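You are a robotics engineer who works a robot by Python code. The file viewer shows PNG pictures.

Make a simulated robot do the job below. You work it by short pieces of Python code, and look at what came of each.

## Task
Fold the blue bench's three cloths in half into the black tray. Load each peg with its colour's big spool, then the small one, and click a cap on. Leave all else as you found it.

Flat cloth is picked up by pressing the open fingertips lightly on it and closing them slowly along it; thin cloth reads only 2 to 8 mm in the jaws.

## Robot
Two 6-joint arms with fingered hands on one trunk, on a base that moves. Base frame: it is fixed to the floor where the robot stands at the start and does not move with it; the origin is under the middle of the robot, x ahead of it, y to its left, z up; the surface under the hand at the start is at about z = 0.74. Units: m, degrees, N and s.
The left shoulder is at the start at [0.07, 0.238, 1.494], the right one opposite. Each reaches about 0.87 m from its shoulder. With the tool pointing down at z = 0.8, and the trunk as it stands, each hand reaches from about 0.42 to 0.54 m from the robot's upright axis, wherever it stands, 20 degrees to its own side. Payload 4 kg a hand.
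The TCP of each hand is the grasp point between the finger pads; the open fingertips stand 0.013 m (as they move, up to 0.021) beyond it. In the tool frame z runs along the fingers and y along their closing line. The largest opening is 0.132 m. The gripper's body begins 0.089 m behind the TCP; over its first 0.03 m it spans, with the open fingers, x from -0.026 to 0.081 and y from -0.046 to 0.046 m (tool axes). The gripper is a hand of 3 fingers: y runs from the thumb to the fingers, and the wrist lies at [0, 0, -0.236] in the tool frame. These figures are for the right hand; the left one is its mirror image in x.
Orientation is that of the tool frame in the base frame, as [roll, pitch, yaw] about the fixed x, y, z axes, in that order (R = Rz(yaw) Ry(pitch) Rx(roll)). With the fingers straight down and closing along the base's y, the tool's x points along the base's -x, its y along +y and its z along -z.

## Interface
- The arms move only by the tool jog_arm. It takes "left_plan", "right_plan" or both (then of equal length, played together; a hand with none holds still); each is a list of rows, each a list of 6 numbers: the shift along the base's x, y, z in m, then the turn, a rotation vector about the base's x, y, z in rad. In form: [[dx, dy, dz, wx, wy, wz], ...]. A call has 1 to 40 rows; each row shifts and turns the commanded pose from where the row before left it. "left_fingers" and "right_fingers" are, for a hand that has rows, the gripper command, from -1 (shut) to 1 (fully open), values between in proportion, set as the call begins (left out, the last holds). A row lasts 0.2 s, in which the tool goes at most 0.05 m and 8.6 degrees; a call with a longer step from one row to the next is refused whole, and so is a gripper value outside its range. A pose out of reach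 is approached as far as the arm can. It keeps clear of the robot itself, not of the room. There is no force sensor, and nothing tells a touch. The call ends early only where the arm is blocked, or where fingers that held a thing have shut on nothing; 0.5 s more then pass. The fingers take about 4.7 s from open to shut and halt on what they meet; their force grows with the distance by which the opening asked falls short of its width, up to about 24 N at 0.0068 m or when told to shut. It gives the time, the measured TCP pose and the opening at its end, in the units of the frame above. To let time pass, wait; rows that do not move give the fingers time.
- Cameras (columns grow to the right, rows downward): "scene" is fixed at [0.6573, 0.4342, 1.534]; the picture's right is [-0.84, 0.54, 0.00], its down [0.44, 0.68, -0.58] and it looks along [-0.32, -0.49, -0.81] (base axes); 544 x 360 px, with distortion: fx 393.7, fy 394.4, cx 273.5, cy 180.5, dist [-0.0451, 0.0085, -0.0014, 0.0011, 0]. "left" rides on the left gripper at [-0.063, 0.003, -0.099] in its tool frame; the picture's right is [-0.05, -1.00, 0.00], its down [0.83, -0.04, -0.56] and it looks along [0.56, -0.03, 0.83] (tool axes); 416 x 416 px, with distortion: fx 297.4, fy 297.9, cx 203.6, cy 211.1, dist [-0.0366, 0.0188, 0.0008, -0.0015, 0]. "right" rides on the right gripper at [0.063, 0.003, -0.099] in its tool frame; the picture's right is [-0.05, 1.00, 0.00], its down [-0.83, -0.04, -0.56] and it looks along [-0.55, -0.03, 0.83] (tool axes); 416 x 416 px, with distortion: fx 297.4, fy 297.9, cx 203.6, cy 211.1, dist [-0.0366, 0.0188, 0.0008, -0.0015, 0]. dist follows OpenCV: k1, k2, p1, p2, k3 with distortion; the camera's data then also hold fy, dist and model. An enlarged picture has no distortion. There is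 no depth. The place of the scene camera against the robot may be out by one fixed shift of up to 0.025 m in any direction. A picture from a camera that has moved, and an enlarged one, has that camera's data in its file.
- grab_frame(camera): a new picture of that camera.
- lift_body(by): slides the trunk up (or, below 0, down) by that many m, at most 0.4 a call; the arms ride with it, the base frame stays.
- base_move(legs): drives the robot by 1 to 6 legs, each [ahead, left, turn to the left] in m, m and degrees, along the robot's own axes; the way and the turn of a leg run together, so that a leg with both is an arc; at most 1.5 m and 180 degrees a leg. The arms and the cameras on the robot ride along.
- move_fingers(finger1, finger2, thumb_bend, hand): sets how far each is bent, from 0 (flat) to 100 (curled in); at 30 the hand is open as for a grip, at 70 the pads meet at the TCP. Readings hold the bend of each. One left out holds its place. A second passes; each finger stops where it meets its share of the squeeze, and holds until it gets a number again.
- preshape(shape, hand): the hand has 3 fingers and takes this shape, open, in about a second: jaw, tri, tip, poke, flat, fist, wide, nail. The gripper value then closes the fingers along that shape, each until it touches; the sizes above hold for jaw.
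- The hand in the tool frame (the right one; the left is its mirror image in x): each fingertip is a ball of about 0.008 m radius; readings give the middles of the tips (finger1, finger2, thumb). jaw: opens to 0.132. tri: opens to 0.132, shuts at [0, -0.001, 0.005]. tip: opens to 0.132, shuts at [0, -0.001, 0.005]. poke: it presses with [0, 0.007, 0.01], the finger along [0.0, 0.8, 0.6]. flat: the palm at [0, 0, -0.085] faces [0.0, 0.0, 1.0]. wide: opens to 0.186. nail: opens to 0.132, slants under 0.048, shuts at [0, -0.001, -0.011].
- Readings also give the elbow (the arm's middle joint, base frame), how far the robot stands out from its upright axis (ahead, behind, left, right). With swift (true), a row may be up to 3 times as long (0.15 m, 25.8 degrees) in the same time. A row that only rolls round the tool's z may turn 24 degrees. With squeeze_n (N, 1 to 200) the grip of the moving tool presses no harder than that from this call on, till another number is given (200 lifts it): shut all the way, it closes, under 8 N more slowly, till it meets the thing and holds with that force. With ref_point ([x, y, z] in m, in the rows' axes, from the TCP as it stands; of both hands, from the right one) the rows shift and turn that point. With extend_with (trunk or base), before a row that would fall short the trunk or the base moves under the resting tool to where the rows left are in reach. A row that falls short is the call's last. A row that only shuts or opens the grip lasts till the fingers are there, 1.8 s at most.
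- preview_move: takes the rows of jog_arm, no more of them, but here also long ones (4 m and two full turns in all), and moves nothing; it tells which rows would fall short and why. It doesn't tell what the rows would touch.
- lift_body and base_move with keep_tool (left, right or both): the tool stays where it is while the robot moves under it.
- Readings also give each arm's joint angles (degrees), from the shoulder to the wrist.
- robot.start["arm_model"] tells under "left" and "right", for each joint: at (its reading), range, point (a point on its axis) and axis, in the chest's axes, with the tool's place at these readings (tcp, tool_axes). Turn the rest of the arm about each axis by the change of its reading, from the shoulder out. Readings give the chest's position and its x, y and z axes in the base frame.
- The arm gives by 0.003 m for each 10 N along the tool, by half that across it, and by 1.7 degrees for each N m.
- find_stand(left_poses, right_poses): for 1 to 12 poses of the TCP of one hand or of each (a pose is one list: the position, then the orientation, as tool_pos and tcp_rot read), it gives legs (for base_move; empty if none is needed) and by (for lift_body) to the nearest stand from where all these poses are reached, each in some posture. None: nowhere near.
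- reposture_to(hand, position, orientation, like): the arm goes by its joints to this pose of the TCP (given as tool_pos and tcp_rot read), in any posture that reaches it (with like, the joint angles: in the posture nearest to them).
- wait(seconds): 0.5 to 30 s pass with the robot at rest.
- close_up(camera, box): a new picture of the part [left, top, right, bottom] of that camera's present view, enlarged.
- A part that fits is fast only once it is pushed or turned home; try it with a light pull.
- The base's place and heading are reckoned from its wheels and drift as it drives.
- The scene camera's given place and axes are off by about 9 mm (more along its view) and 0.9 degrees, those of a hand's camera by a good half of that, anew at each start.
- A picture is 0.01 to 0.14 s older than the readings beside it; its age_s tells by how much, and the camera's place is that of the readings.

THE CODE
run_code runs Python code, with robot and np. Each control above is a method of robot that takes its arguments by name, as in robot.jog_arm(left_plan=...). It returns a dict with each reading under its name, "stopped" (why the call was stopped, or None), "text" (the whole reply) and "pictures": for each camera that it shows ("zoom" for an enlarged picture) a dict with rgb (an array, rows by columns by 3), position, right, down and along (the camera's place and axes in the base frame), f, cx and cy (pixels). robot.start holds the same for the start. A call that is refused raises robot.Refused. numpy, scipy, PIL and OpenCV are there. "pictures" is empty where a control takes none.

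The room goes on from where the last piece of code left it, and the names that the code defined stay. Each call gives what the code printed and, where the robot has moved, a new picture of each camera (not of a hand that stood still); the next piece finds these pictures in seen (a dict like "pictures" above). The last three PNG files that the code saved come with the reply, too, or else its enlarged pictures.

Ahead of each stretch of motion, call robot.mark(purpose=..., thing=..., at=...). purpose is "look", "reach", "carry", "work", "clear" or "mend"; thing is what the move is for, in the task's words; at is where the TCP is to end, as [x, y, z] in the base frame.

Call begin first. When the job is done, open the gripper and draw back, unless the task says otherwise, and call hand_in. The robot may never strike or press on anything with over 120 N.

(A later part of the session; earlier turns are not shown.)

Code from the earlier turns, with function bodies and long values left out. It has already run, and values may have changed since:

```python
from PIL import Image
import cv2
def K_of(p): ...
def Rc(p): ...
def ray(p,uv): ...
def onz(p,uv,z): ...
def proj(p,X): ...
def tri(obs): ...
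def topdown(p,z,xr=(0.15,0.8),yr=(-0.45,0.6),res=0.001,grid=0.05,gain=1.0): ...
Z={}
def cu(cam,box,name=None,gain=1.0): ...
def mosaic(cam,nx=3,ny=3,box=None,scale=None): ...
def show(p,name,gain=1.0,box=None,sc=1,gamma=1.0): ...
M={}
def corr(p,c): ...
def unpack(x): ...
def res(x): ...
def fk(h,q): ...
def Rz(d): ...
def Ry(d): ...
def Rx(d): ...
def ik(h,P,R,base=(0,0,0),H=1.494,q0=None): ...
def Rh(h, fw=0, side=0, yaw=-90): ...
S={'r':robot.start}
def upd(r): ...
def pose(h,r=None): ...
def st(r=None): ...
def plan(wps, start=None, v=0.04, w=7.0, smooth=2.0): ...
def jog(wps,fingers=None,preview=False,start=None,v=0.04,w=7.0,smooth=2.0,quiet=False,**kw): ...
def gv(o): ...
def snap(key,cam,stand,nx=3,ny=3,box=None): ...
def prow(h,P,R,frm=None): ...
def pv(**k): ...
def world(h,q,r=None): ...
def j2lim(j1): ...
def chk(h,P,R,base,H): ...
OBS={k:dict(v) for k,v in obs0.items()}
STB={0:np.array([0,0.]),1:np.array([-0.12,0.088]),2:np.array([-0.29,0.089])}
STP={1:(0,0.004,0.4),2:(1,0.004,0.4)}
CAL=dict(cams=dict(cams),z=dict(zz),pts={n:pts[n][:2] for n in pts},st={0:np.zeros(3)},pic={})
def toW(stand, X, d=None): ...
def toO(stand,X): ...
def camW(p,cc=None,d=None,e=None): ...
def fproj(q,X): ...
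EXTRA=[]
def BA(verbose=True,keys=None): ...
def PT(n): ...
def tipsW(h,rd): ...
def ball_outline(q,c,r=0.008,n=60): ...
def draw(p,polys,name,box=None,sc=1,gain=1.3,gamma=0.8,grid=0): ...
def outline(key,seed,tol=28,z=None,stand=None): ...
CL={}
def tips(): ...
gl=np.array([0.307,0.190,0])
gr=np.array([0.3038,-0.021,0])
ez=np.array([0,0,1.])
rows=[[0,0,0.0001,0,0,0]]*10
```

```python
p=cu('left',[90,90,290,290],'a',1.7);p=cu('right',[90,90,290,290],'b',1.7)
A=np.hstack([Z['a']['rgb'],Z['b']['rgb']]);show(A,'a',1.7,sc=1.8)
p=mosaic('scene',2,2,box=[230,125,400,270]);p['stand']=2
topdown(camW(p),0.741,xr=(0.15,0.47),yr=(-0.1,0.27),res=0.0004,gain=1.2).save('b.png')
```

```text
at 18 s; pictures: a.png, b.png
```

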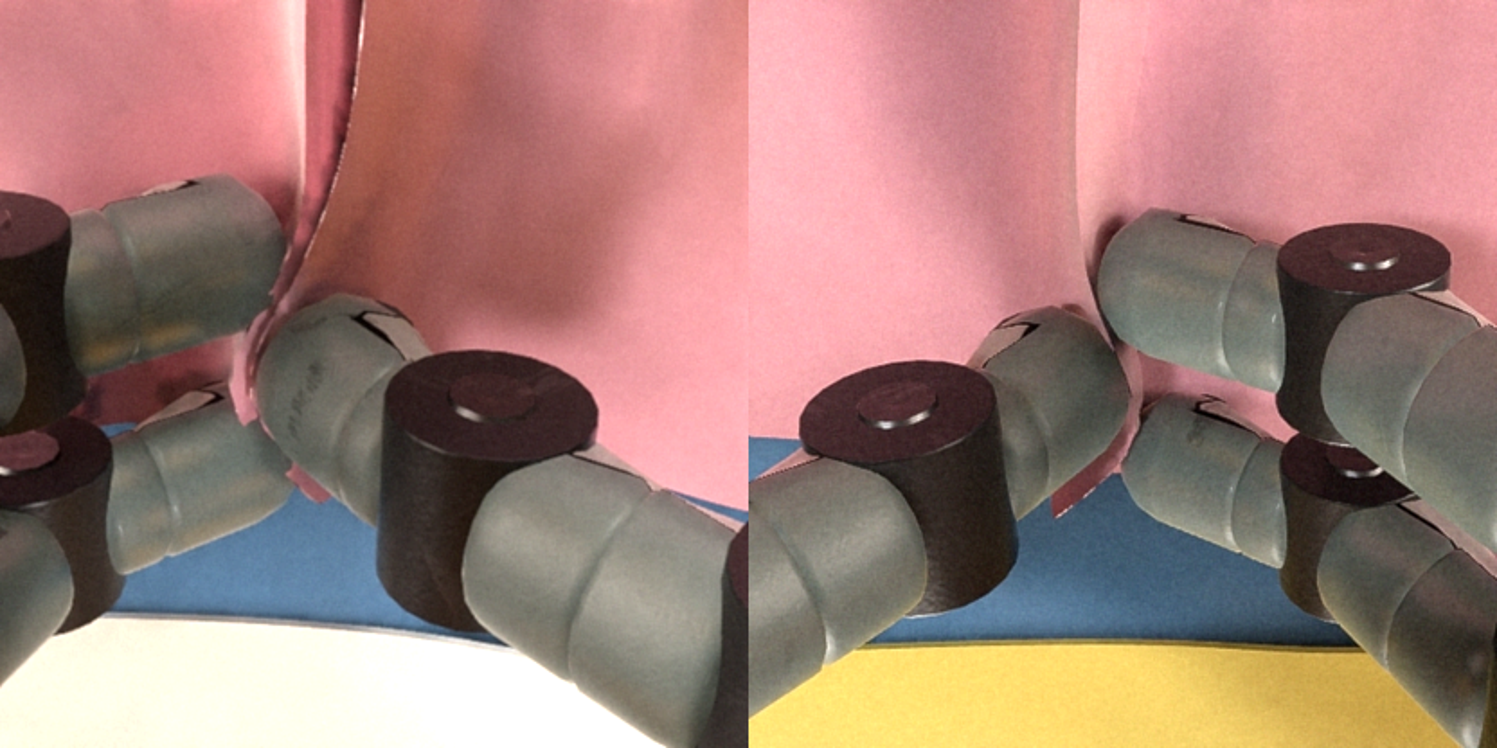

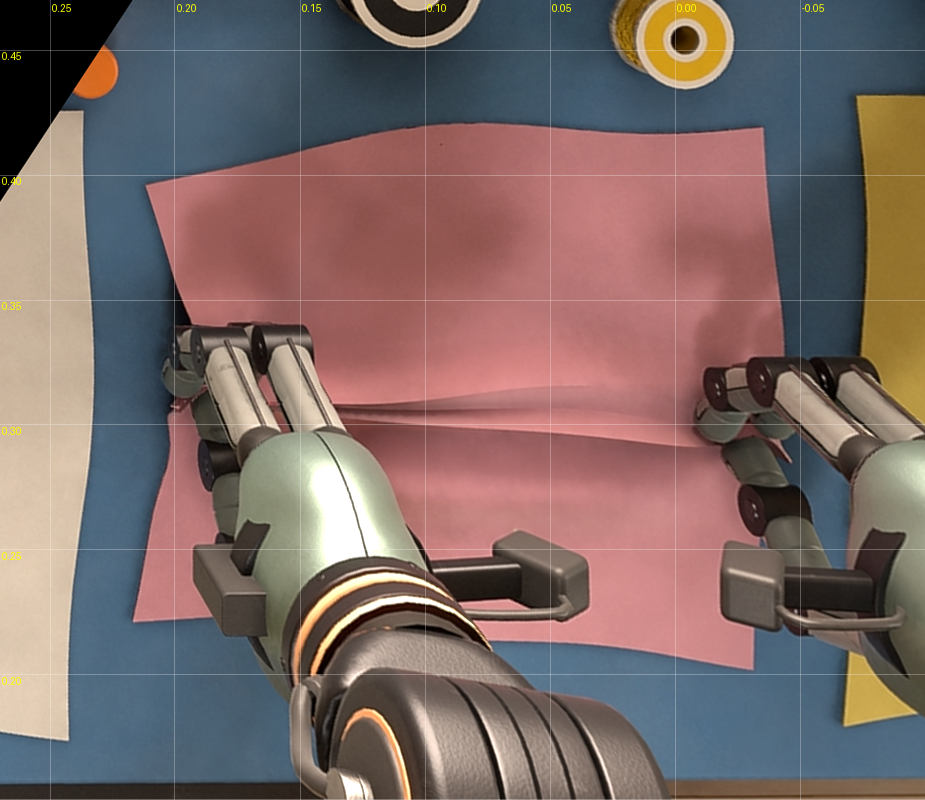

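```python
def two(x,yc,z,fw=0,sd=0,half=0.1055,dl=(0,0,0),dr=(0,0,0),**k):
    return dict(left=(np.array([x,yc+half,z])+dl,Rh('left',fw,sd)),right=(np.array([x,yc-half,z])+dr,Rh('right',fw,sd)),**k)
yc=0.0845;dl=np.array([-0.008,0,0]);dr=np.array([0.005,0,0])
wp=[two(0.308,yc,0.785,dl=dl*0.3,dr=dr*0.3,v=0.012),two(0.325,yc,0.87,dl=dl,dr=dr,v=0.022),two(0.375,yc,0.915,10,dl=dl,dr=dr,v=0.022)]
r=jog(wp,preview=True)
if 'every row' in r['text']:
    robot.mark(purpose='work',thing='pink cloth',at=[0.375,yc,0.915])
    r=jog(wp);tips()
    p=cu('scene',[200,90,400,270],'sc',1.3)
```

```text
12 rows: every row is in reach
left fingertips at the last pose, as now bent (base frame): [[0.385, 0.178, 0.912], [0.383, 0.202, 0.912], [0.37, 0.19, 0.914]]
right fingertips at the last pose, as now bent (base frame): [[0.382, -0.009, 0.91], [0.383, -0.033, 0.91], [0.368, -0.021, 0.909]]
t 20.4 stopped None base [-0.2915, 0.0891, -0.1] chest [-0.286, 0.0869, 1.2488]
  left [0.3663, 0.1899, 0.9127] [170.3, 0.0, 89.9] open 0.0059 q [46.3, -16.4, 0.0, 64.8, -13.4, -102.0, 6.8]
  right [0.3794, -0.0208, 0.9124] [170.1, 0.0, 90.0] open 0.008 q [48.6, -14.9, 0.0, 60.9, -11.8, -100.2, 7.4]
   12 rows; left err mm [-0.7 -0.1 -2.3] deg [ 0.   0.3 -0.1]
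   12 rows; right err mm [-0.6  0.2 -2.6] deg [ 0.   0.1 -0. ]
   left tips [[-0.0123, 0.0169, 0.0042], [0.0113, 0.0161, 0.0045], [0.001, 0.0044, 0.0004]] bend [65.0, 66.0, 70.0] z [0.9114 0.911  0.913 ]
   right tips [[0.0119, 0.0011, 0.0018], [-0.0112, 0.0002, 0.003], [0.0006, -0.0114, 0.0014]] bend [73.0, 73.0, 66.0] z [0.9108 0.9095 0.9091]
at 20 s; pictures: scene, right, left, sc.png
```

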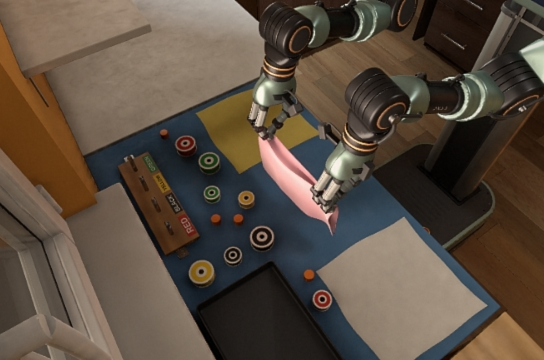

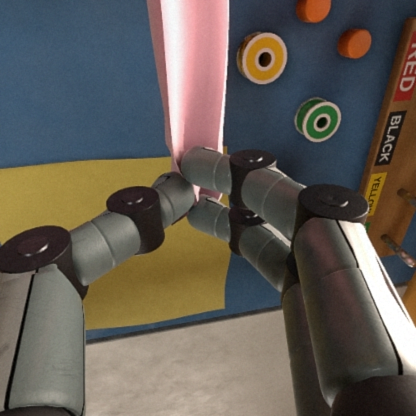

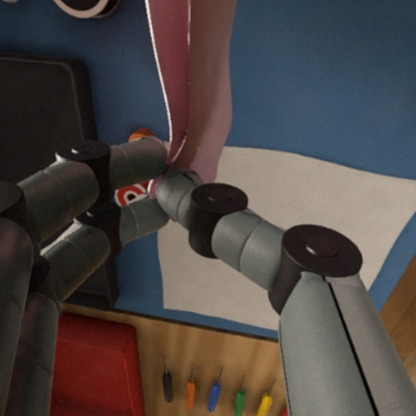

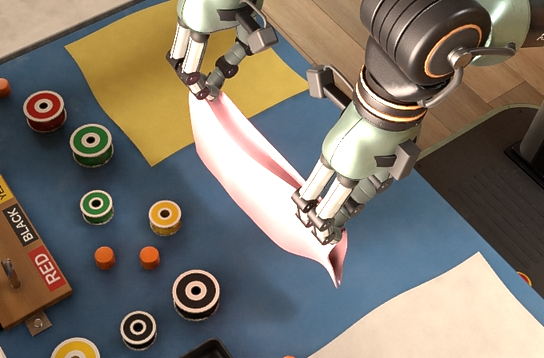

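```python
show(snap('s5','scene',2,2,2,box=[230,110,370,250]),'a',0.95,sc=1.2)
show(snap('l5','left',2,2,2),'b',1.2,gamma=0.8);show(snap('r5','right',2,2,2),'c',1.1,gamma=0.8)
```

```text
at 22 s; pictures: a.png, b.png, c.png
```

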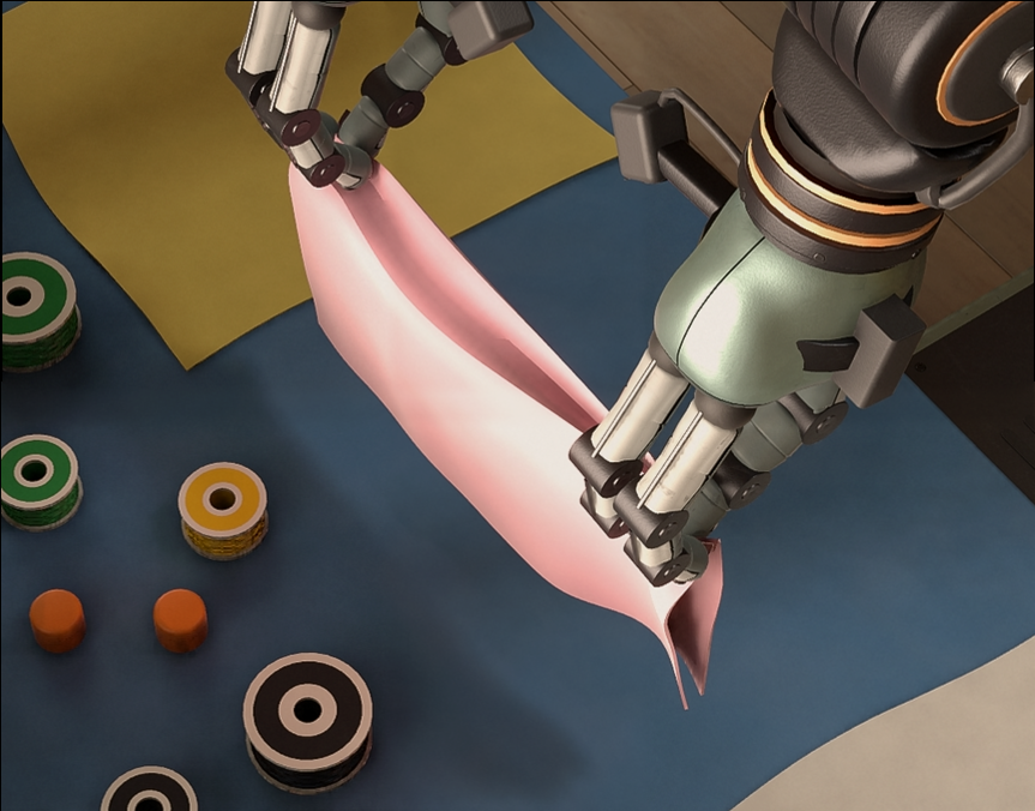

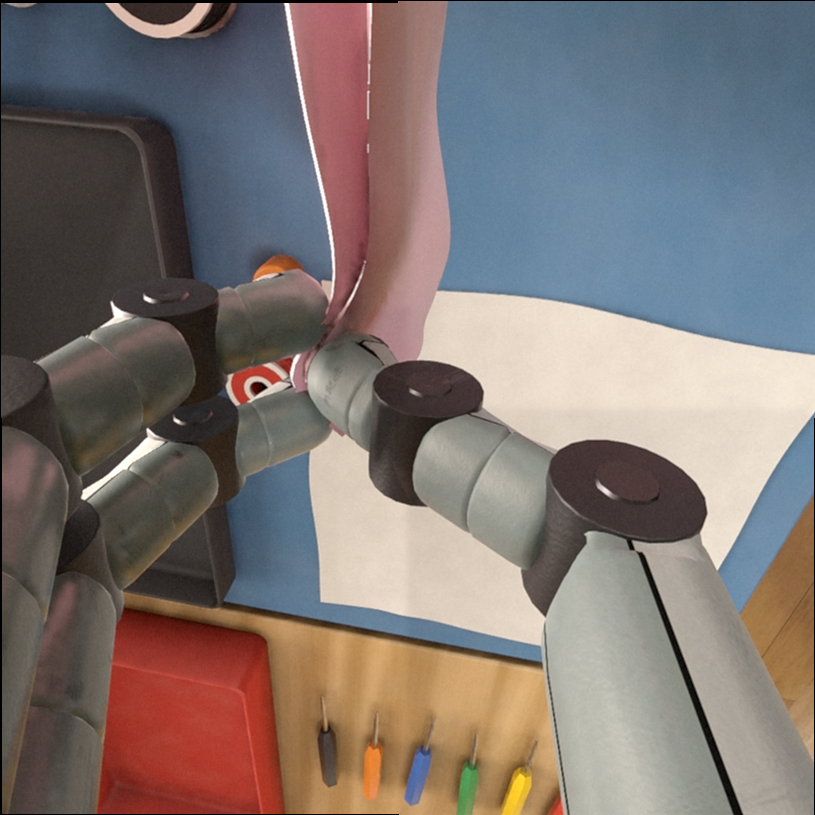

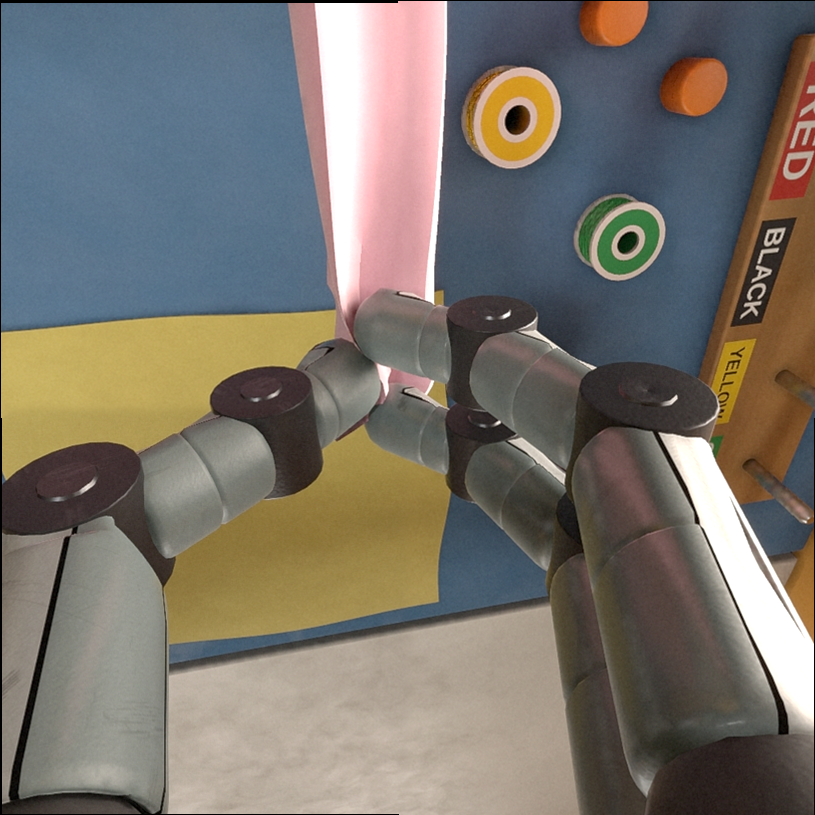

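```python
q=camW(M['l5'])
print('tray rim NL',onz(q,[(216,604),(135,596),(208,520)],0.755),'NR',onz(q,[(150,150),(100,126),(20,117)],0.755))
print('tray foot',onz(q,[(234,575)],0.74))
print('red box',onz(q,[(245,690),(110,667)],0.79))
qs=camW(M['s5'])
for uv in[(686,708),(702,694),(320,322),(560,590)]:
    v=ray(qs,uv)[0];o=qs['position'];print(uv,o+v*(0.372-o[0])/v[0])
qs=camW(M['s2'])
print(onz(qs,[(782,737),(571,865),(645,1015),(978,1015)],0.755))
topdown(q,0.755,xr=(0.35,0.7),yr=(0.1,0.65),res=0.0005,gain=1.6).save('a.png')
```

```text
tray rim NL [[0.5039 0.4879 0.755 ]
 [0.5698 0.4974 0.755 ]
 [0.4995 0.402  0.755 ]] NR [[0.4987 0.1795 0.755 ]
 [0.5205 0.1718 0.755 ]
 [0.5587 0.1715 0.755 ]]
tray foot [[0.4947 0.4709 0.74  ]]
red box [[0.4707 0.5303 0.79  ]
 [0.5773 0.5379 0.79  ]]
(686, 708) [0.372  0.2855 0.8179]
(702, 694) [0.372  0.2897 0.8408]
(320, 322) [0.372  0.0011 0.7686]
(560, 590) [0.372  0.2026 0.7917]
[[0.4942 0.1715 0.755 ]
 [0.6737 0.17   0.755 ]
 [0.6778 0.2857 0.755 ]
 [0.4931 0.4072 0.755 ]]
at 22 s; pictures: a.png
```

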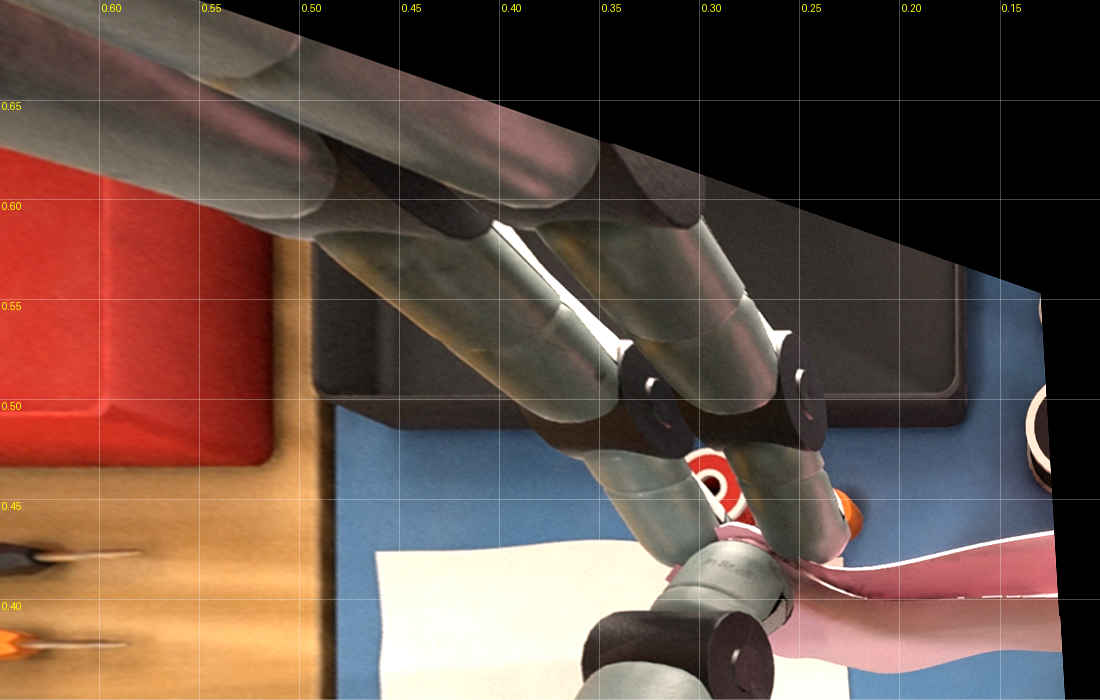

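```python
for uv in np.array([(686,708),(702,694),(320,322),(560,590),(420,450)])/1.2:
    v=ray(qs,uv)[0];o=qs['position'];print(uv,o+v*(0.372-o[0])/v[0],o+v*(0.385-o[0])/v[0])
for bl in(-0.14,-0.155):
  print(bl)
  for nm,x,z,fw,sd in (('start',0.375+0.2915+bl,0.915,10,0),('mid',0.6,0.90,28,0),('far',0.655,0.87,38,0),('far',0.65,0.85,35,0),('l2',0.6,0.81,30,0),('lay',0.535,0.765,25,0),('lay',0.535,0.765,25,4),('ret',0.52,0.82,20,5),('ret',0.52,0.86,10,5)):
        print('   ',nm,x,z,fw,sd,chk('right',(x,-0.1055,z),Rh('right',fw,sd),(bl,0,0),1.249))
```

```text
[571.6667 590.    ] [ 0.372  -0.9283 -0.6947] [ 0.385  -0.8694 -0.5992]
[585.     578.3333] [ 0.372  -0.7732 -0.427 ] [ 0.385  -0.7209 -0.3429]
[266.6667 268.3333] [  0.372  -15.3315 -10.8173] [  0.385  -14.6567 -10.2889]
[466.6667 491.6667] [ 0.372  -2.0811 -1.6353] [ 0.385  -1.9728 -1.4995]
[350. 375.] [ 0.372  -6.0006 -4.6771] [ 0.385  -5.7247 -4.4113]
-0.14
    start 0.5265 0.915 10 0 q [  47.9  -15.1   61.8  -12.1 -100.6    7.2] err 0.0 j2margin 3.5
    mid 0.6 0.9 28 0 q [ 46.7 -14.4  56.8 -14.  -76.6   8.1] err 0.0 j2margin 3.9
    far 0.655 0.87 38 0 q [ 52.3 -12.7  37.5 -15.4 -53.3  12.5] err 0.0 j2margin 6.8
    far 0.65 0.85 35 0 q [ 55.3 -12.2  29.7 -14.7 -51.5  13.6] err 0.0 j2margin 7.9
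    l2 0.6 0.81 30 0 q [ 43.9 -13.2  44.9 -14.8 -60.1  10.8] err 0.0 j2margin 4.5
    lay 0.535 0.765 25 0 q [ 31.9 -14.6  58.3 -15.9 -66.3   8.3] err 0.0 j2margin -0.5
    lay 0.535 0.765 25 4 q [ 31.4 -12.9  59.6  -9.6 -66.4   5.3] err 0.0 j2margin 1.0
    ret 0.52 0.82 20 5 q [ 32.6 -13.6  68.9  -8.4 -81.8   4.2] err 0.0 j2margin 0.7
    ret 0.52 0.86 10 5 q [ 43.  -12.5  60.9  -5.5 -94.    6.5] err 0.0 j2margin 4.9
-0.155
    start 0.5115 0.915 10 0 q [  47.9  -15.1   61.8  -12.1 -100.6    7.2] err 0.0 j2margin 3.5
    mid 0.6 0.9 28 0 q [ 50.7 -13.7  49.8 -13.1 -73.6   9.1] err 0.0 j2margin 5.4
    far 0.655 0.87 38 0 q [ 60.4 -12.   22.5 -15.3 -46.5  15.3] err 0.0 j2margin 9.1
    far 0.65 0.85 35 0 q [ 65.3 -11.6  10.7 -14.8 -42.3  16.9] err 4.7 j2margin 10.4
    l2 0.6 0.81 30 0 q [ 49.4 -12.5  35.3 -14.3 -56.1  12.3] err 0.0 j2margin 6.4
    lay 0.535 0.765 25 0 q [ 35.7 -13.9  52.1 -15.2 -64.1   9.4] err 0.0 j2margin 1.3
    lay 0.535 0.765 25 4 q [ 35.1 -12.2  53.6  -8.9 -64.2   6.1] err 0.0 j2margin 2.8
    ret 0.52 0.82 20 5 q [ 35.9 -12.9  63.7  -7.5 -79.8   4.9] err 0.0 j2margin 2.4
    ret 0.52 0.86 10 5 q [ 46.6 -11.9  54.5  -4.5 -91.2   7. ] err 0.0 j2margin 6.4
at 22 s; pictures: none, as the robot has not moved
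```

```python
qs=camW(M['s5'])
for uv in np.array([(686,708),(702,694),(320,322),(560,590),(420,450)])/1.2:
    v=ray(qs,uv)[0];o=qs['position'];print(uv,o+v*(0.372-o[0])/v[0],o+v*(0.385-o[0])/v[0])
```

```text
[571.6667 590.    ] [0.372  0.2091 0.8026] [0.385  0.2194 0.8342]
[585.     578.3333] [0.372  0.2146 0.8234] [0.385  0.2247 0.854 ]
[266.6667 268.3333] [ 0.372  -0.0516  0.757 ] [ 0.385  -0.0301  0.7905]
[466.6667 491.6667] [0.372  0.1309 0.7785] [0.385  0.1446 0.8111]
[350. 375.] [0.372  0.0299 0.7542] [0.385  0.0479 0.7878]
at 22 s; pictures: none, as the robot has not moved
```

```python
robot.mark(purpose='carry',thing='pink cloth',at=[0.52,0.326,0.913])
r=upd(robot.base_move(legs=[[0.142,0.24,0]]));st()
STB[3]=np.array(r['robot x, y, heading'][:2]);STP[3]=(2,0.005,0.5);CAL['st'][3]=CAL['st'][2].copy()
show(snap('s6','scene',3,2,2,box=[170,180,400,360]),'a',1.2,gamma=0.8)
show(snap('l6','left',3,2,2),'b',1.3,gamma=0.75);show(snap('r6','right',3,2,2),'c',1.3,gamma=0.75)
```

```text
t 24.9 stopped None base [-0.1453, 0.333, -0.0] chest [-0.1423, 0.3296, 1.2488]
  left [0.5101, 0.4328, 0.9135] [170.3, 0.0, 89.8] open 0.0059 q [46.2, -16.4, 0.0, 65.0, -13.3, -102.1, 6.8]
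  right [0.523, 0.2216, 0.9123] [170.1, 0.0, 90.0] open 0.008 q [48.5, -14.9, 0.0, 61.0, -11.9, -100.2, 7.4]
at 27 s; pictures: scene, right, left, a.png, b.png, c.png
```

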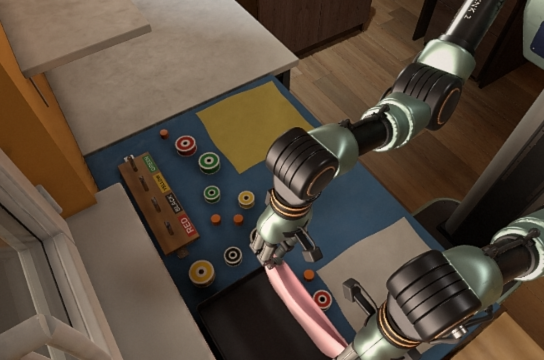

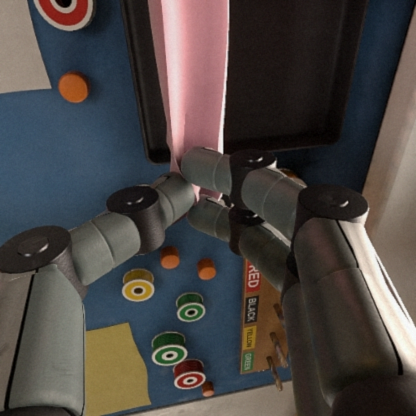

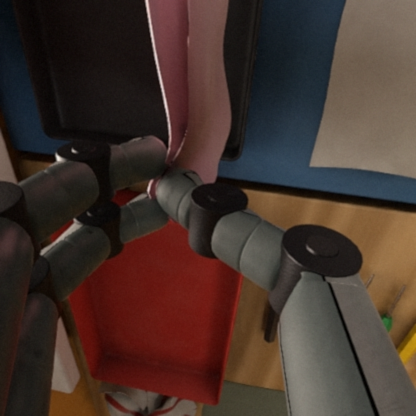

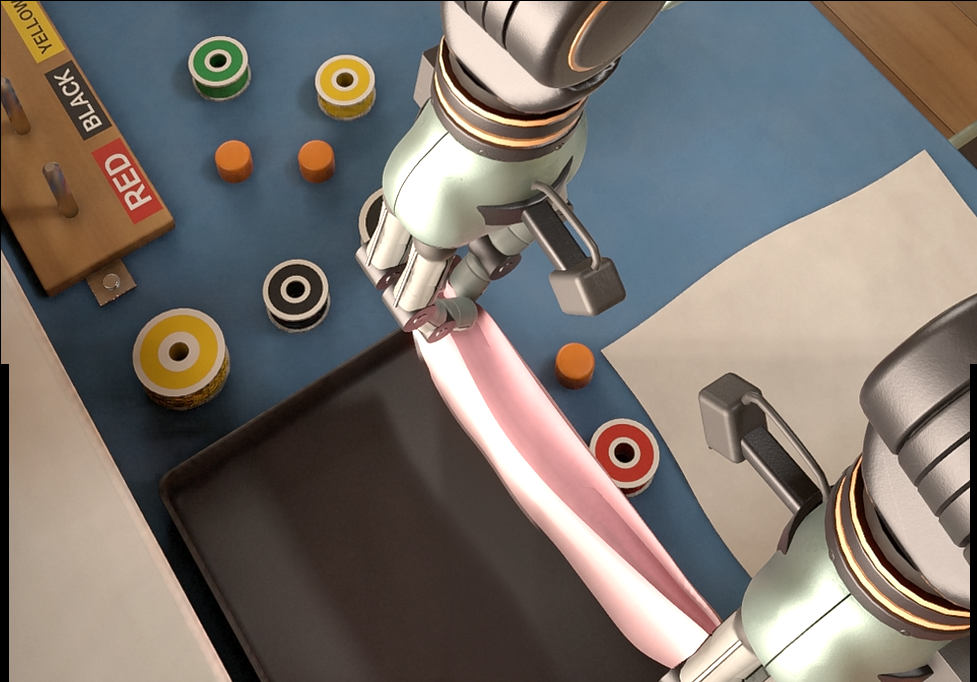

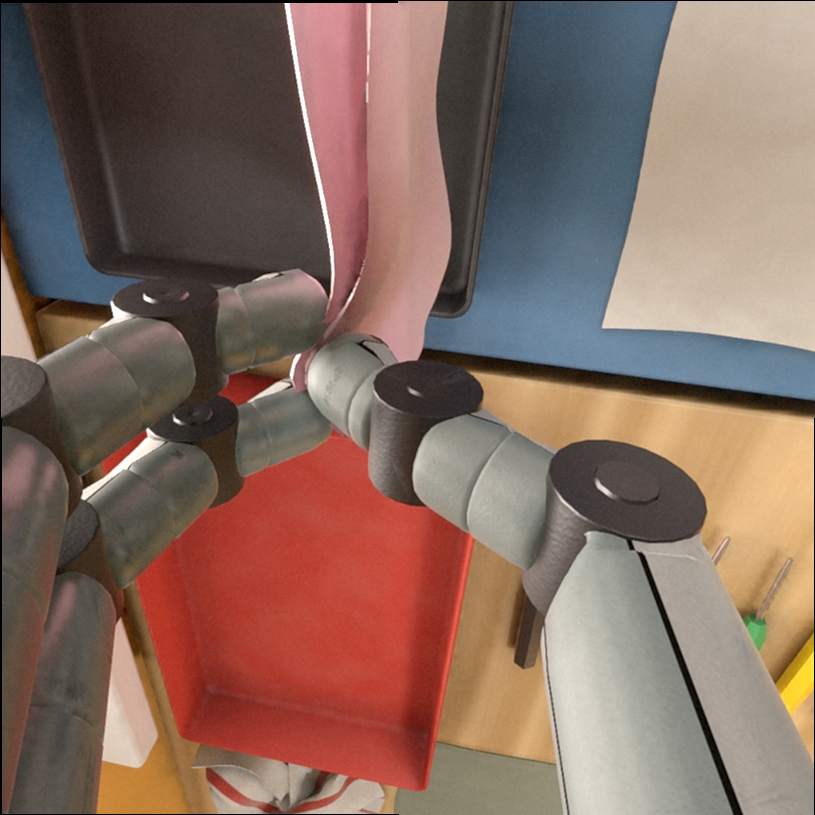

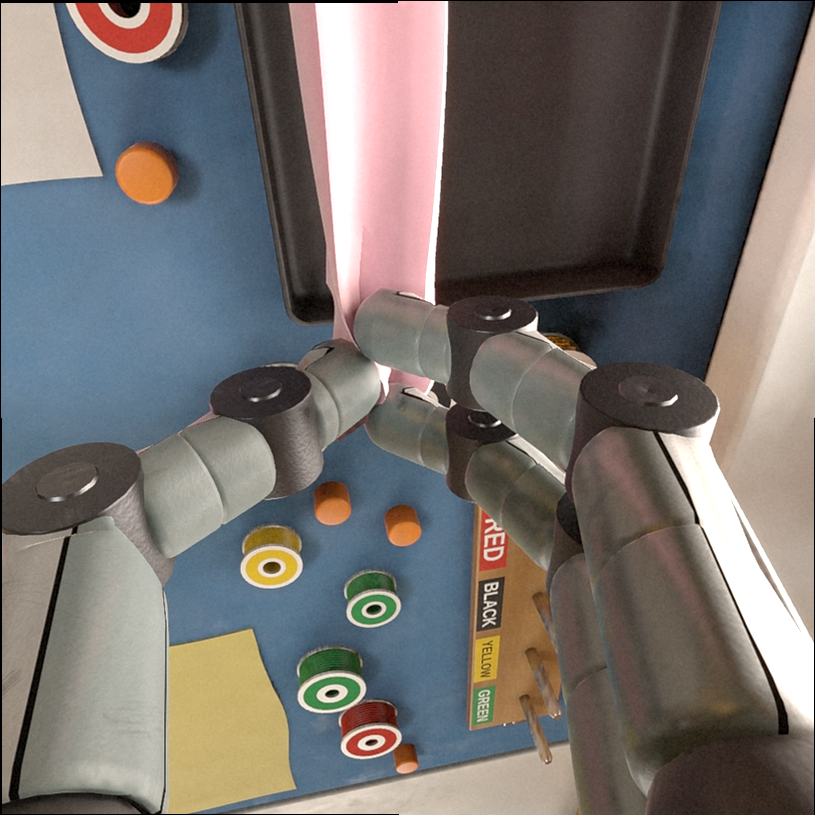

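```python
OBS['r5']=dict(YS=(517,119),GS=(627.5,241))
OBS['l5']=dict(wFL=(321,602))
OBS['r6']=dict(wFR=(103,176),YS=(271.5,567),GS=(373.5,609),GB=(332.5,693),RB=(372,743),yFL=(253,629),yFR=(296,790),c4=(146,176),c3=(332,511),c2=(404,532))
OBS['l6']=dict(wFL=(603,328))
EXTRA[:]=[lambda cm,z,P,D:[(z['cl']-0.7415)/0.001]]
BA()
ql,qr=camW(M['l6']),camW(M['r6'])
for z in(0.755,0.76):
    print(z,'L',toO(3,onz(ql,[(25,5),(84,255),(110,277),(450,319),(471,300),(513,5)],z)).round(3).tolist())
    print(z,'R',toO(3,onz(qr,[(237,5),(286,305),(310,326),(640,287),(662,270),(718,5)],z)).round(3).tolist())
print('sill',toO(3,onz(qr,[(812,10),(712,370)],0.81)))
```

```text
rms 0.51
scene [-0.0062  0.0146 -0.0209 -0.0175  0.0042  0.0034] +- [0.0024 0.0022 0.0018 0.0023 0.0024 0.0018]
left [ 0.0032  0.0046  0.0066  0.0013  0.0063 -0.0179] +- [0.0008 0.0009 0.0009 0.0014 0.0018 0.0018]
right [ 0.0006  0.0028 -0.0044 -0.0022  0.0075 -0.0099] +- [0.0006 0.0007 0.001  0.0012 0.0017 0.0016]
{'big': (np.float64(0.7632), np.float64(0.001)), 'cap': (np.float64(0.7548), np.float64(0.0011)), 'cl': (np.float64(0.7413), np.float64(0.0009)), 'pg': (np.float64(0.8059), np.float64(0.0011)), 'rk': (np.float64(0.7493), np.float64(0.0011)), 'sm': (np.float64(0.7591), np.float64(0.001)), 't': (np.float64(0.7386), np.float64(0.0015))}
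stand 1 [-0.0028 -0.0002 -0.0006] +- [0.0006 0.001  0.0015]
stand 2 [-0.0025 -0.0022 -0.0023] +- [0.0008 0.0012 0.0014]
stand 3 [-0.0045 -0.0014 -0.0033] +- [0.001  0.0015 0.0021]
big res [('s2', 'rNL', [1.0, -2.5])]
0.755 L [[0.691, 0.377, 0.755], [0.691, 0.48, 0.755], [0.68, 0.49, 0.755], [0.505, 0.488, 0.755], [0.496, 0.477, 0.755], [0.497, 0.365, 0.755]]
0.755 R [[0.497, 0.295, 0.755], [0.498, 0.179, 0.755], [0.508, 0.167, 0.755], [0.681, 0.168, 0.755], [0.691, 0.176, 0.755], [0.689, 0.288, 0.755]]
0.76 L [[0.687, 0.377, 0.76], [0.688, 0.478, 0.76], [0.676, 0.488, 0.76], [0.504, 0.486, 0.76], [0.496, 0.475, 0.76], [0.497, 0.366, 0.76]]
0.76 R [[0.497, 0.295, 0.76], [0.498, 0.181, 0.76], [0.508, 0.169, 0.76], [0.677, 0.17, 0.76], [0.688, 0.178, 0.76], [0.686, 0.288, 0.76]]
sill [[0.6867 0.2852 0.81  ]
 [0.6906 0.1472 0.81  ]]
at 27 s; pictures: none, as the robot has not moved
```

```python
yc=0.3295
K=dict(dl=np.array([-0.008,0,0]),dr=np.array([0.005,0,0]),half=0.1065)
wp=[two(0.61,yc,0.908,26,v=0.025,w=4,**K),two(0.657,yc,0.882,37,v=0.018,w=4,**K),two(0.645,yc,0.853,36,v=0.012,**K),two(0.60,yc,0.818,31,v=0.012,**K)]
r=jog(wp+[two(0.565,yc,0.788,27,2,v=0.012,**K),two(0.545,yc,0.768,24,3,v=0.012,**K)],preview=True)
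if 'every row' in r['text']:
    robot.mark(purpose='carry',thing='pink cloth',at=[0.545,yc,0.768])
    r=jog(wp);tips()
    p=cu('scene',[180,220,390,360],'sc',1.3)
```

```text
23 rows: every row is in reach
left fingertips at the last pose, as now bent (base frame): [[0.554, 0.424, 0.772], [0.554, 0.448, 0.77], [0.541, 0.436, 0.77]]
right fingertips at the last pose, as now bent (base frame): [[0.552, 0.235, 0.767], [0.553, 0.212, 0.765], [0.541, 0.223, 0.763]]
t 32.8 stopped None base [-0.1452, 0.333, -0.0] chest [-0.1421, 0.3299, 1.2488]
  left [0.5923, 0.4361, 0.8179] [149.0, -0.1, 90.1] open 0.0056 q [42.5, -14.0, 0.0, 48.9, -15.7, -61.4, 10.3]
  right [0.605, 0.2239, 0.8176] [149.0, -0.2, 89.9] open 0.0046 q [46.1, -13.1, 0.0, 42.7, -14.8, -58.9, 11.5]
   17 rows; left err mm [ 0.3  0.1 -0.1] deg [0.1 0.  0.1]
   17 rows; right err mm [ 0.   0.9 -0.4] deg [ 0.2 -0.  -0.1]
   left tips [[-0.0123, 0.0169, 0.0042], [0.0113, 0.0161, 0.0045], [0.001, 0.0044, 0.0004]] bend [65.0, 66.0, 70.0] z [0.823  0.8224 0.8198]
   right tips [[0.0127, 0.0001, 0.0027], [-0.0124, 0.0004, 0.0041], [0.0006, -0.0114, 0.0014]] bend [73.0, 73.0, 66.0] z [0.8154 0.8142 0.8105]
at 33 s; pictures: scene, right, left, sc.png
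```

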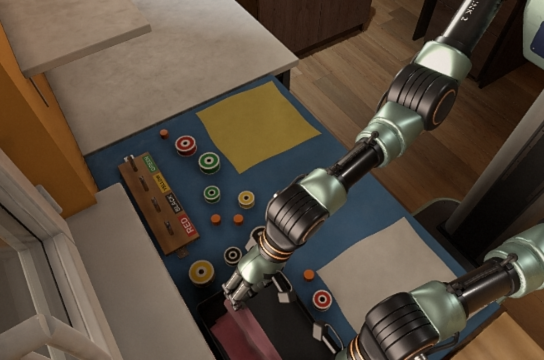

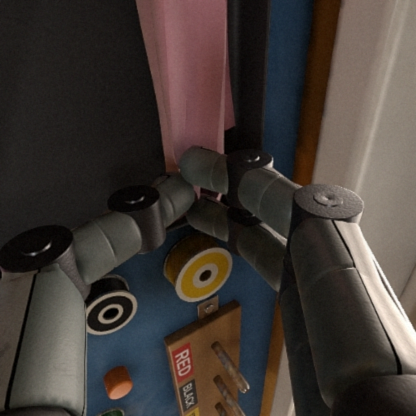

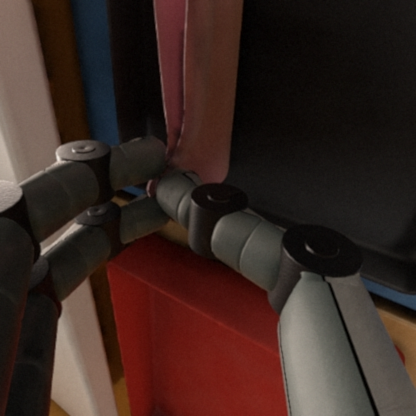

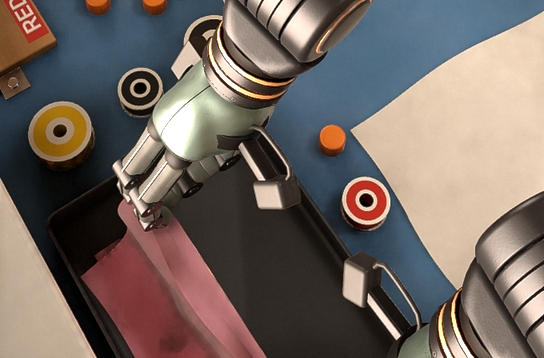

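```python
wp=[two(0.568,yc,0.79,27,2,v=0.013,**K),two(0.546,yc,0.767,22,3,v=0.012,**K)]
r=jog(wp,smooth=1.5);tips()
p=cu('scene',[180,220,390,360],'sc',1.4)
```

```text
t 35.1 stopped None base [-0.1452, 0.333, -0.0] chest [-0.1424, 0.3299, 1.2488]
  left [0.5381, 0.4362, 0.767] [157.7, 3.0, 88.7] open 0.0056 q [36.6, -12.9, 0.0, 52.9, -9.9, -67.5, 6.8]
  right [0.5508, 0.2224, 0.7673] [157.7, -2.5, 91.2] open 0.0046 q [40.0, -12.2, 0.0, 47.4, -9.8, -65.5, 7.8]
   8 rows; left err mm [0.1 0.2 0. ] deg [-0.22 -0.27 -0.16]
   8 rows; right err mm [-0.2 -0.6  0.3] deg [-0.28 -0.28  0.06]
   left tips [[-0.0123, 0.0169, 0.0042], [0.0113, 0.0161, 0.0045], [0.001, 0.0044, 0.0004]] bend [65.0, 66.0, 70.0] z [0.7702 0.7684 0.7682]
   right tips [[0.0127, 0.0001, 0.0027], [-0.0124, 0.0004, 0.0041], [0.0006, -0.0114, 0.0014]] bend [73.0, 73.0, 66.0] z [0.7654 0.7631 0.7617]
at 35 s; pictures: scene, right, left, sc.png
```

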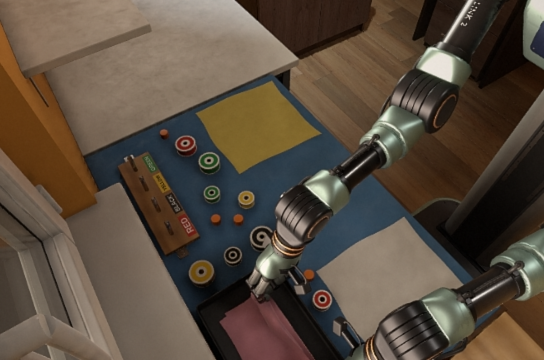

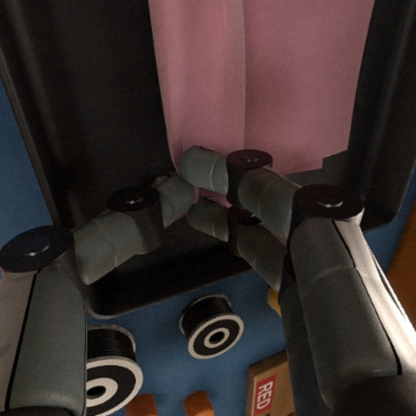

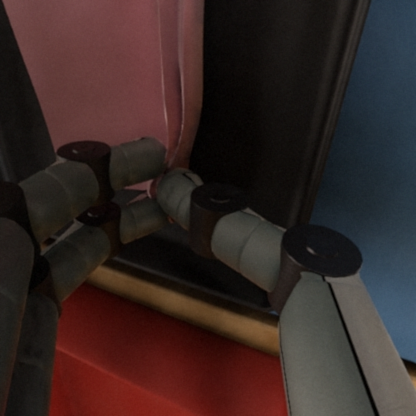

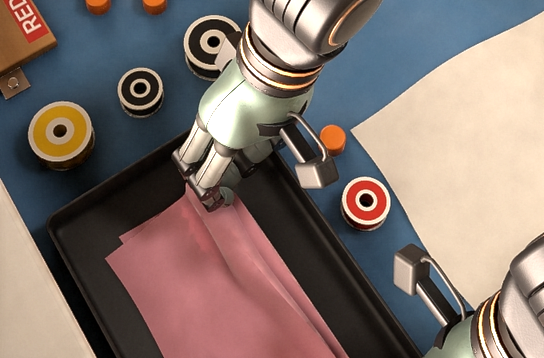

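```python
wp=[two(0.546,yc,0.770,22,3,n=4,**K),two(0.535,yc,0.805,16,3,v=0.015),two(0.47,yc,0.83,2,1,v=0.025,w=5),two(0.455,yc,0.825,0,0,v=0.02)]
r=jog(wp,preview=True,smooth=1.5)
if 'every row' in r['text']:
    robot.mark(purpose='clear',thing='pink cloth',at=[0.455,yc,0.825])
    r=jog(wp,fingers={'left':gv(0.044),'right':gv(0.044)},smooth=1.5);tips()
    p=cu('scene',[180,220,390,360],'sc',1.4)
```

```text
12 rows: every row is in reach
left fingertips at the last pose, as now bent (base frame): [[0.472, 0.423, 0.821], [0.471, 0.447, 0.821], [0.459, 0.435, 0.825]]
right fingertips at the last pose, as now bent (base frame): [[0.455, 0.236, 0.822], [0.456, 0.212, 0.821], [0.444, 0.224, 0.824]]
t 38.6 stopped None base [-0.1452, 0.333, -0.0] chest [-0.1424, 0.3299, 1.2488]
  left [0.4548, 0.4354, 0.8247] [-179.8, -0.1, 90.1] open 0.0444 q [39.0, -15.7, 0.0, 61.9, -12.4, -101.7, 7.4]
  right [0.455, 0.224, 0.8253] [-179.8, -0.2, 89.9] open 0.0451 q [38.9, -15.2, 0.0, 62.4, -11.9, -102.0, 7.4]
   12 rows; left err mm [-0.2  0.4 -0.3] deg [0.1 0.2 0.1]
   12 rows; right err mm [ 0.  -0.   0.3] deg [ 0.2  0.2 -0.1]
   left tips [[-0.0122, 0.0298, 0.0051], [0.0127, 0.03, 0.0046], [-0.0006, -0.0309, 0.0046]] bend [56.0, 57.0, 57.0] z [0.8195 0.82   0.8202]
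   right tips [[0.0121, 0.0301, 0.0055], [-0.0125, 0.0302, 0.0054], [0.0007, -0.0304, 0.0046]] bend [57.0, 57.0, 56.0] z [0.8197 0.8198 0.8208]
at 39 s; pictures: scene, right, left, sc.png
```

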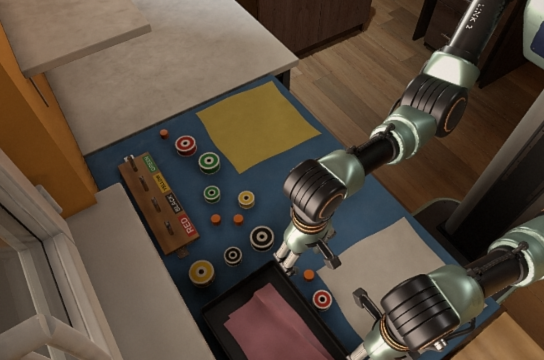

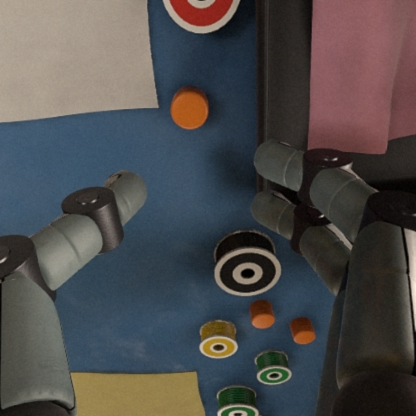

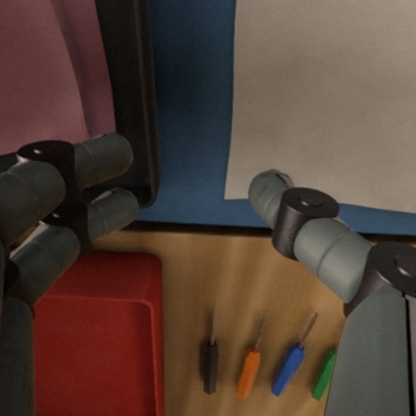

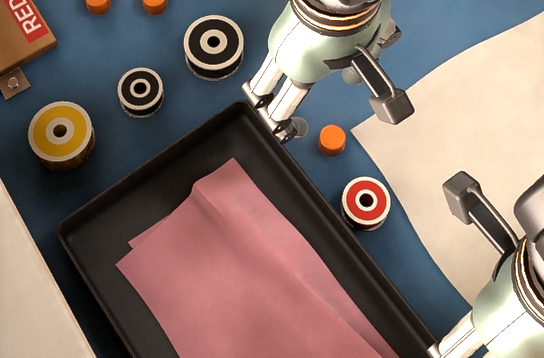

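```python
snap('s7','scene',3,2,2,box=[170,220,400,360]);snap('l7','left',3,2,2);snap('r7','right',3,2,2)
kw=dict(xr=(0.42,0.72),yr=(0.1,0.53),res=0.0006,gain=1.8)
A=topdown(camW(M['s2']),0.755,**kw);B=topdown(camW(M['s7']),0.755,**kw)
Cc=topdown(camW(M['l7']),0.755,**kw);D_=topdown(camW(M['r7']),0.755,**kw)
Image.fromarray(np.vstack([np.hstack([A,B]),np.hstack([Cc,D_])])).save('a.png')
```

```text
at 39 s; pictures: a.png
```

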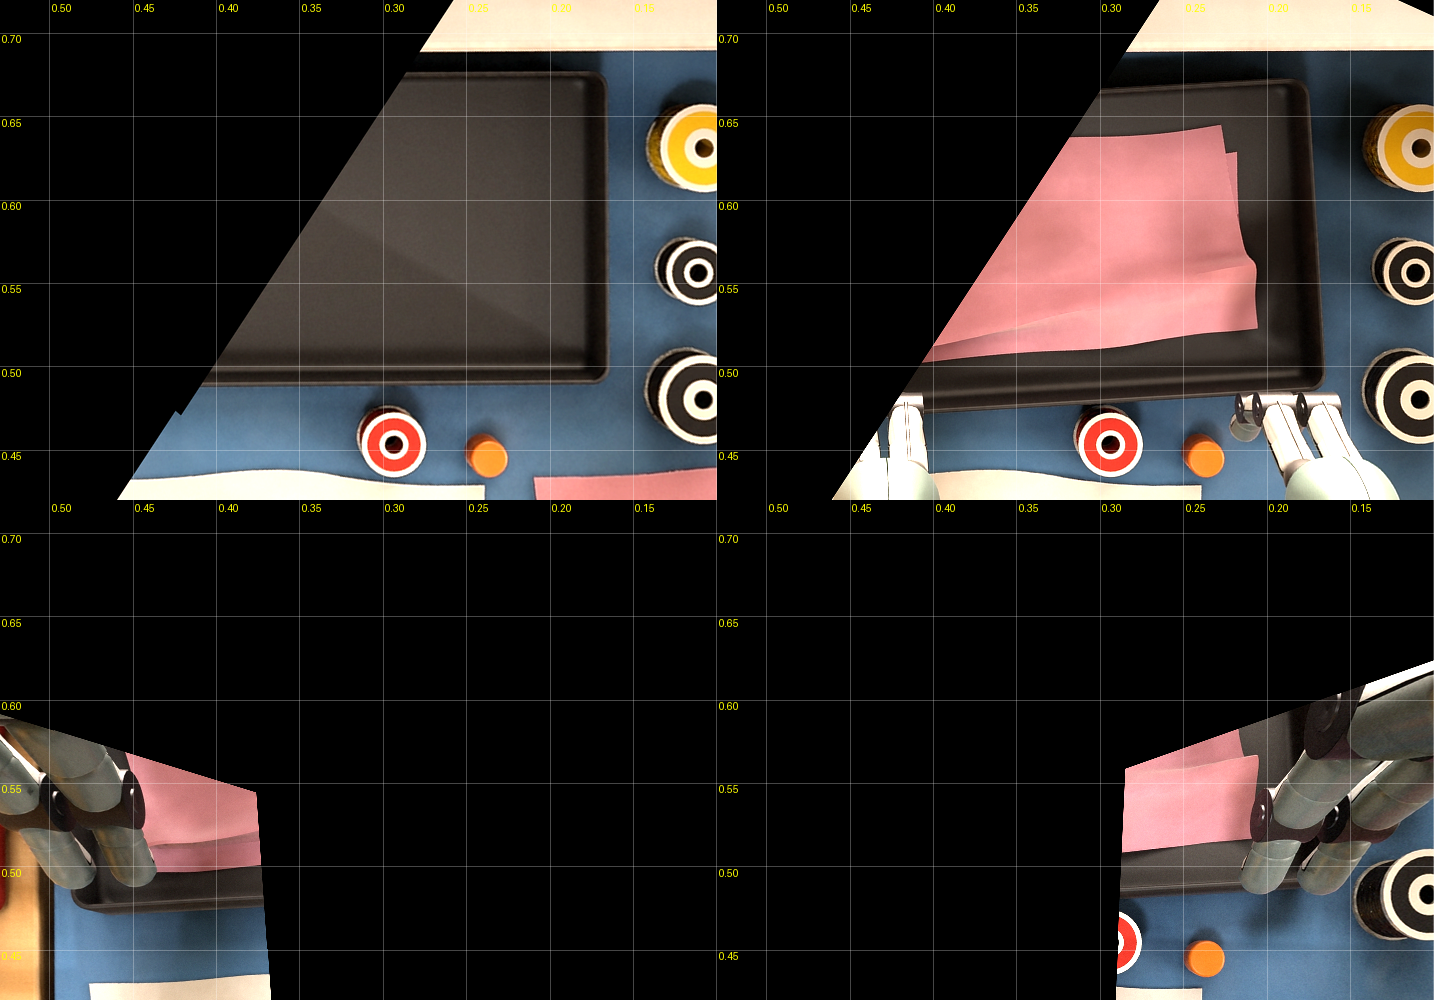

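```python
p=mosaic('scene',2,2,box=[210,275,340,360]);show(p,'a',1.9,gamma=1.0,sc=1.3)
p=mosaic('right',2,2,box=[250,0,416,200]);show(p,'b',1.8)
p=mosaic('left',2,2,box=[0,0,170,220]);show(p,'c',2.2)
```

```text
at 39 s; pictures: a.png, b.png, c.png
```

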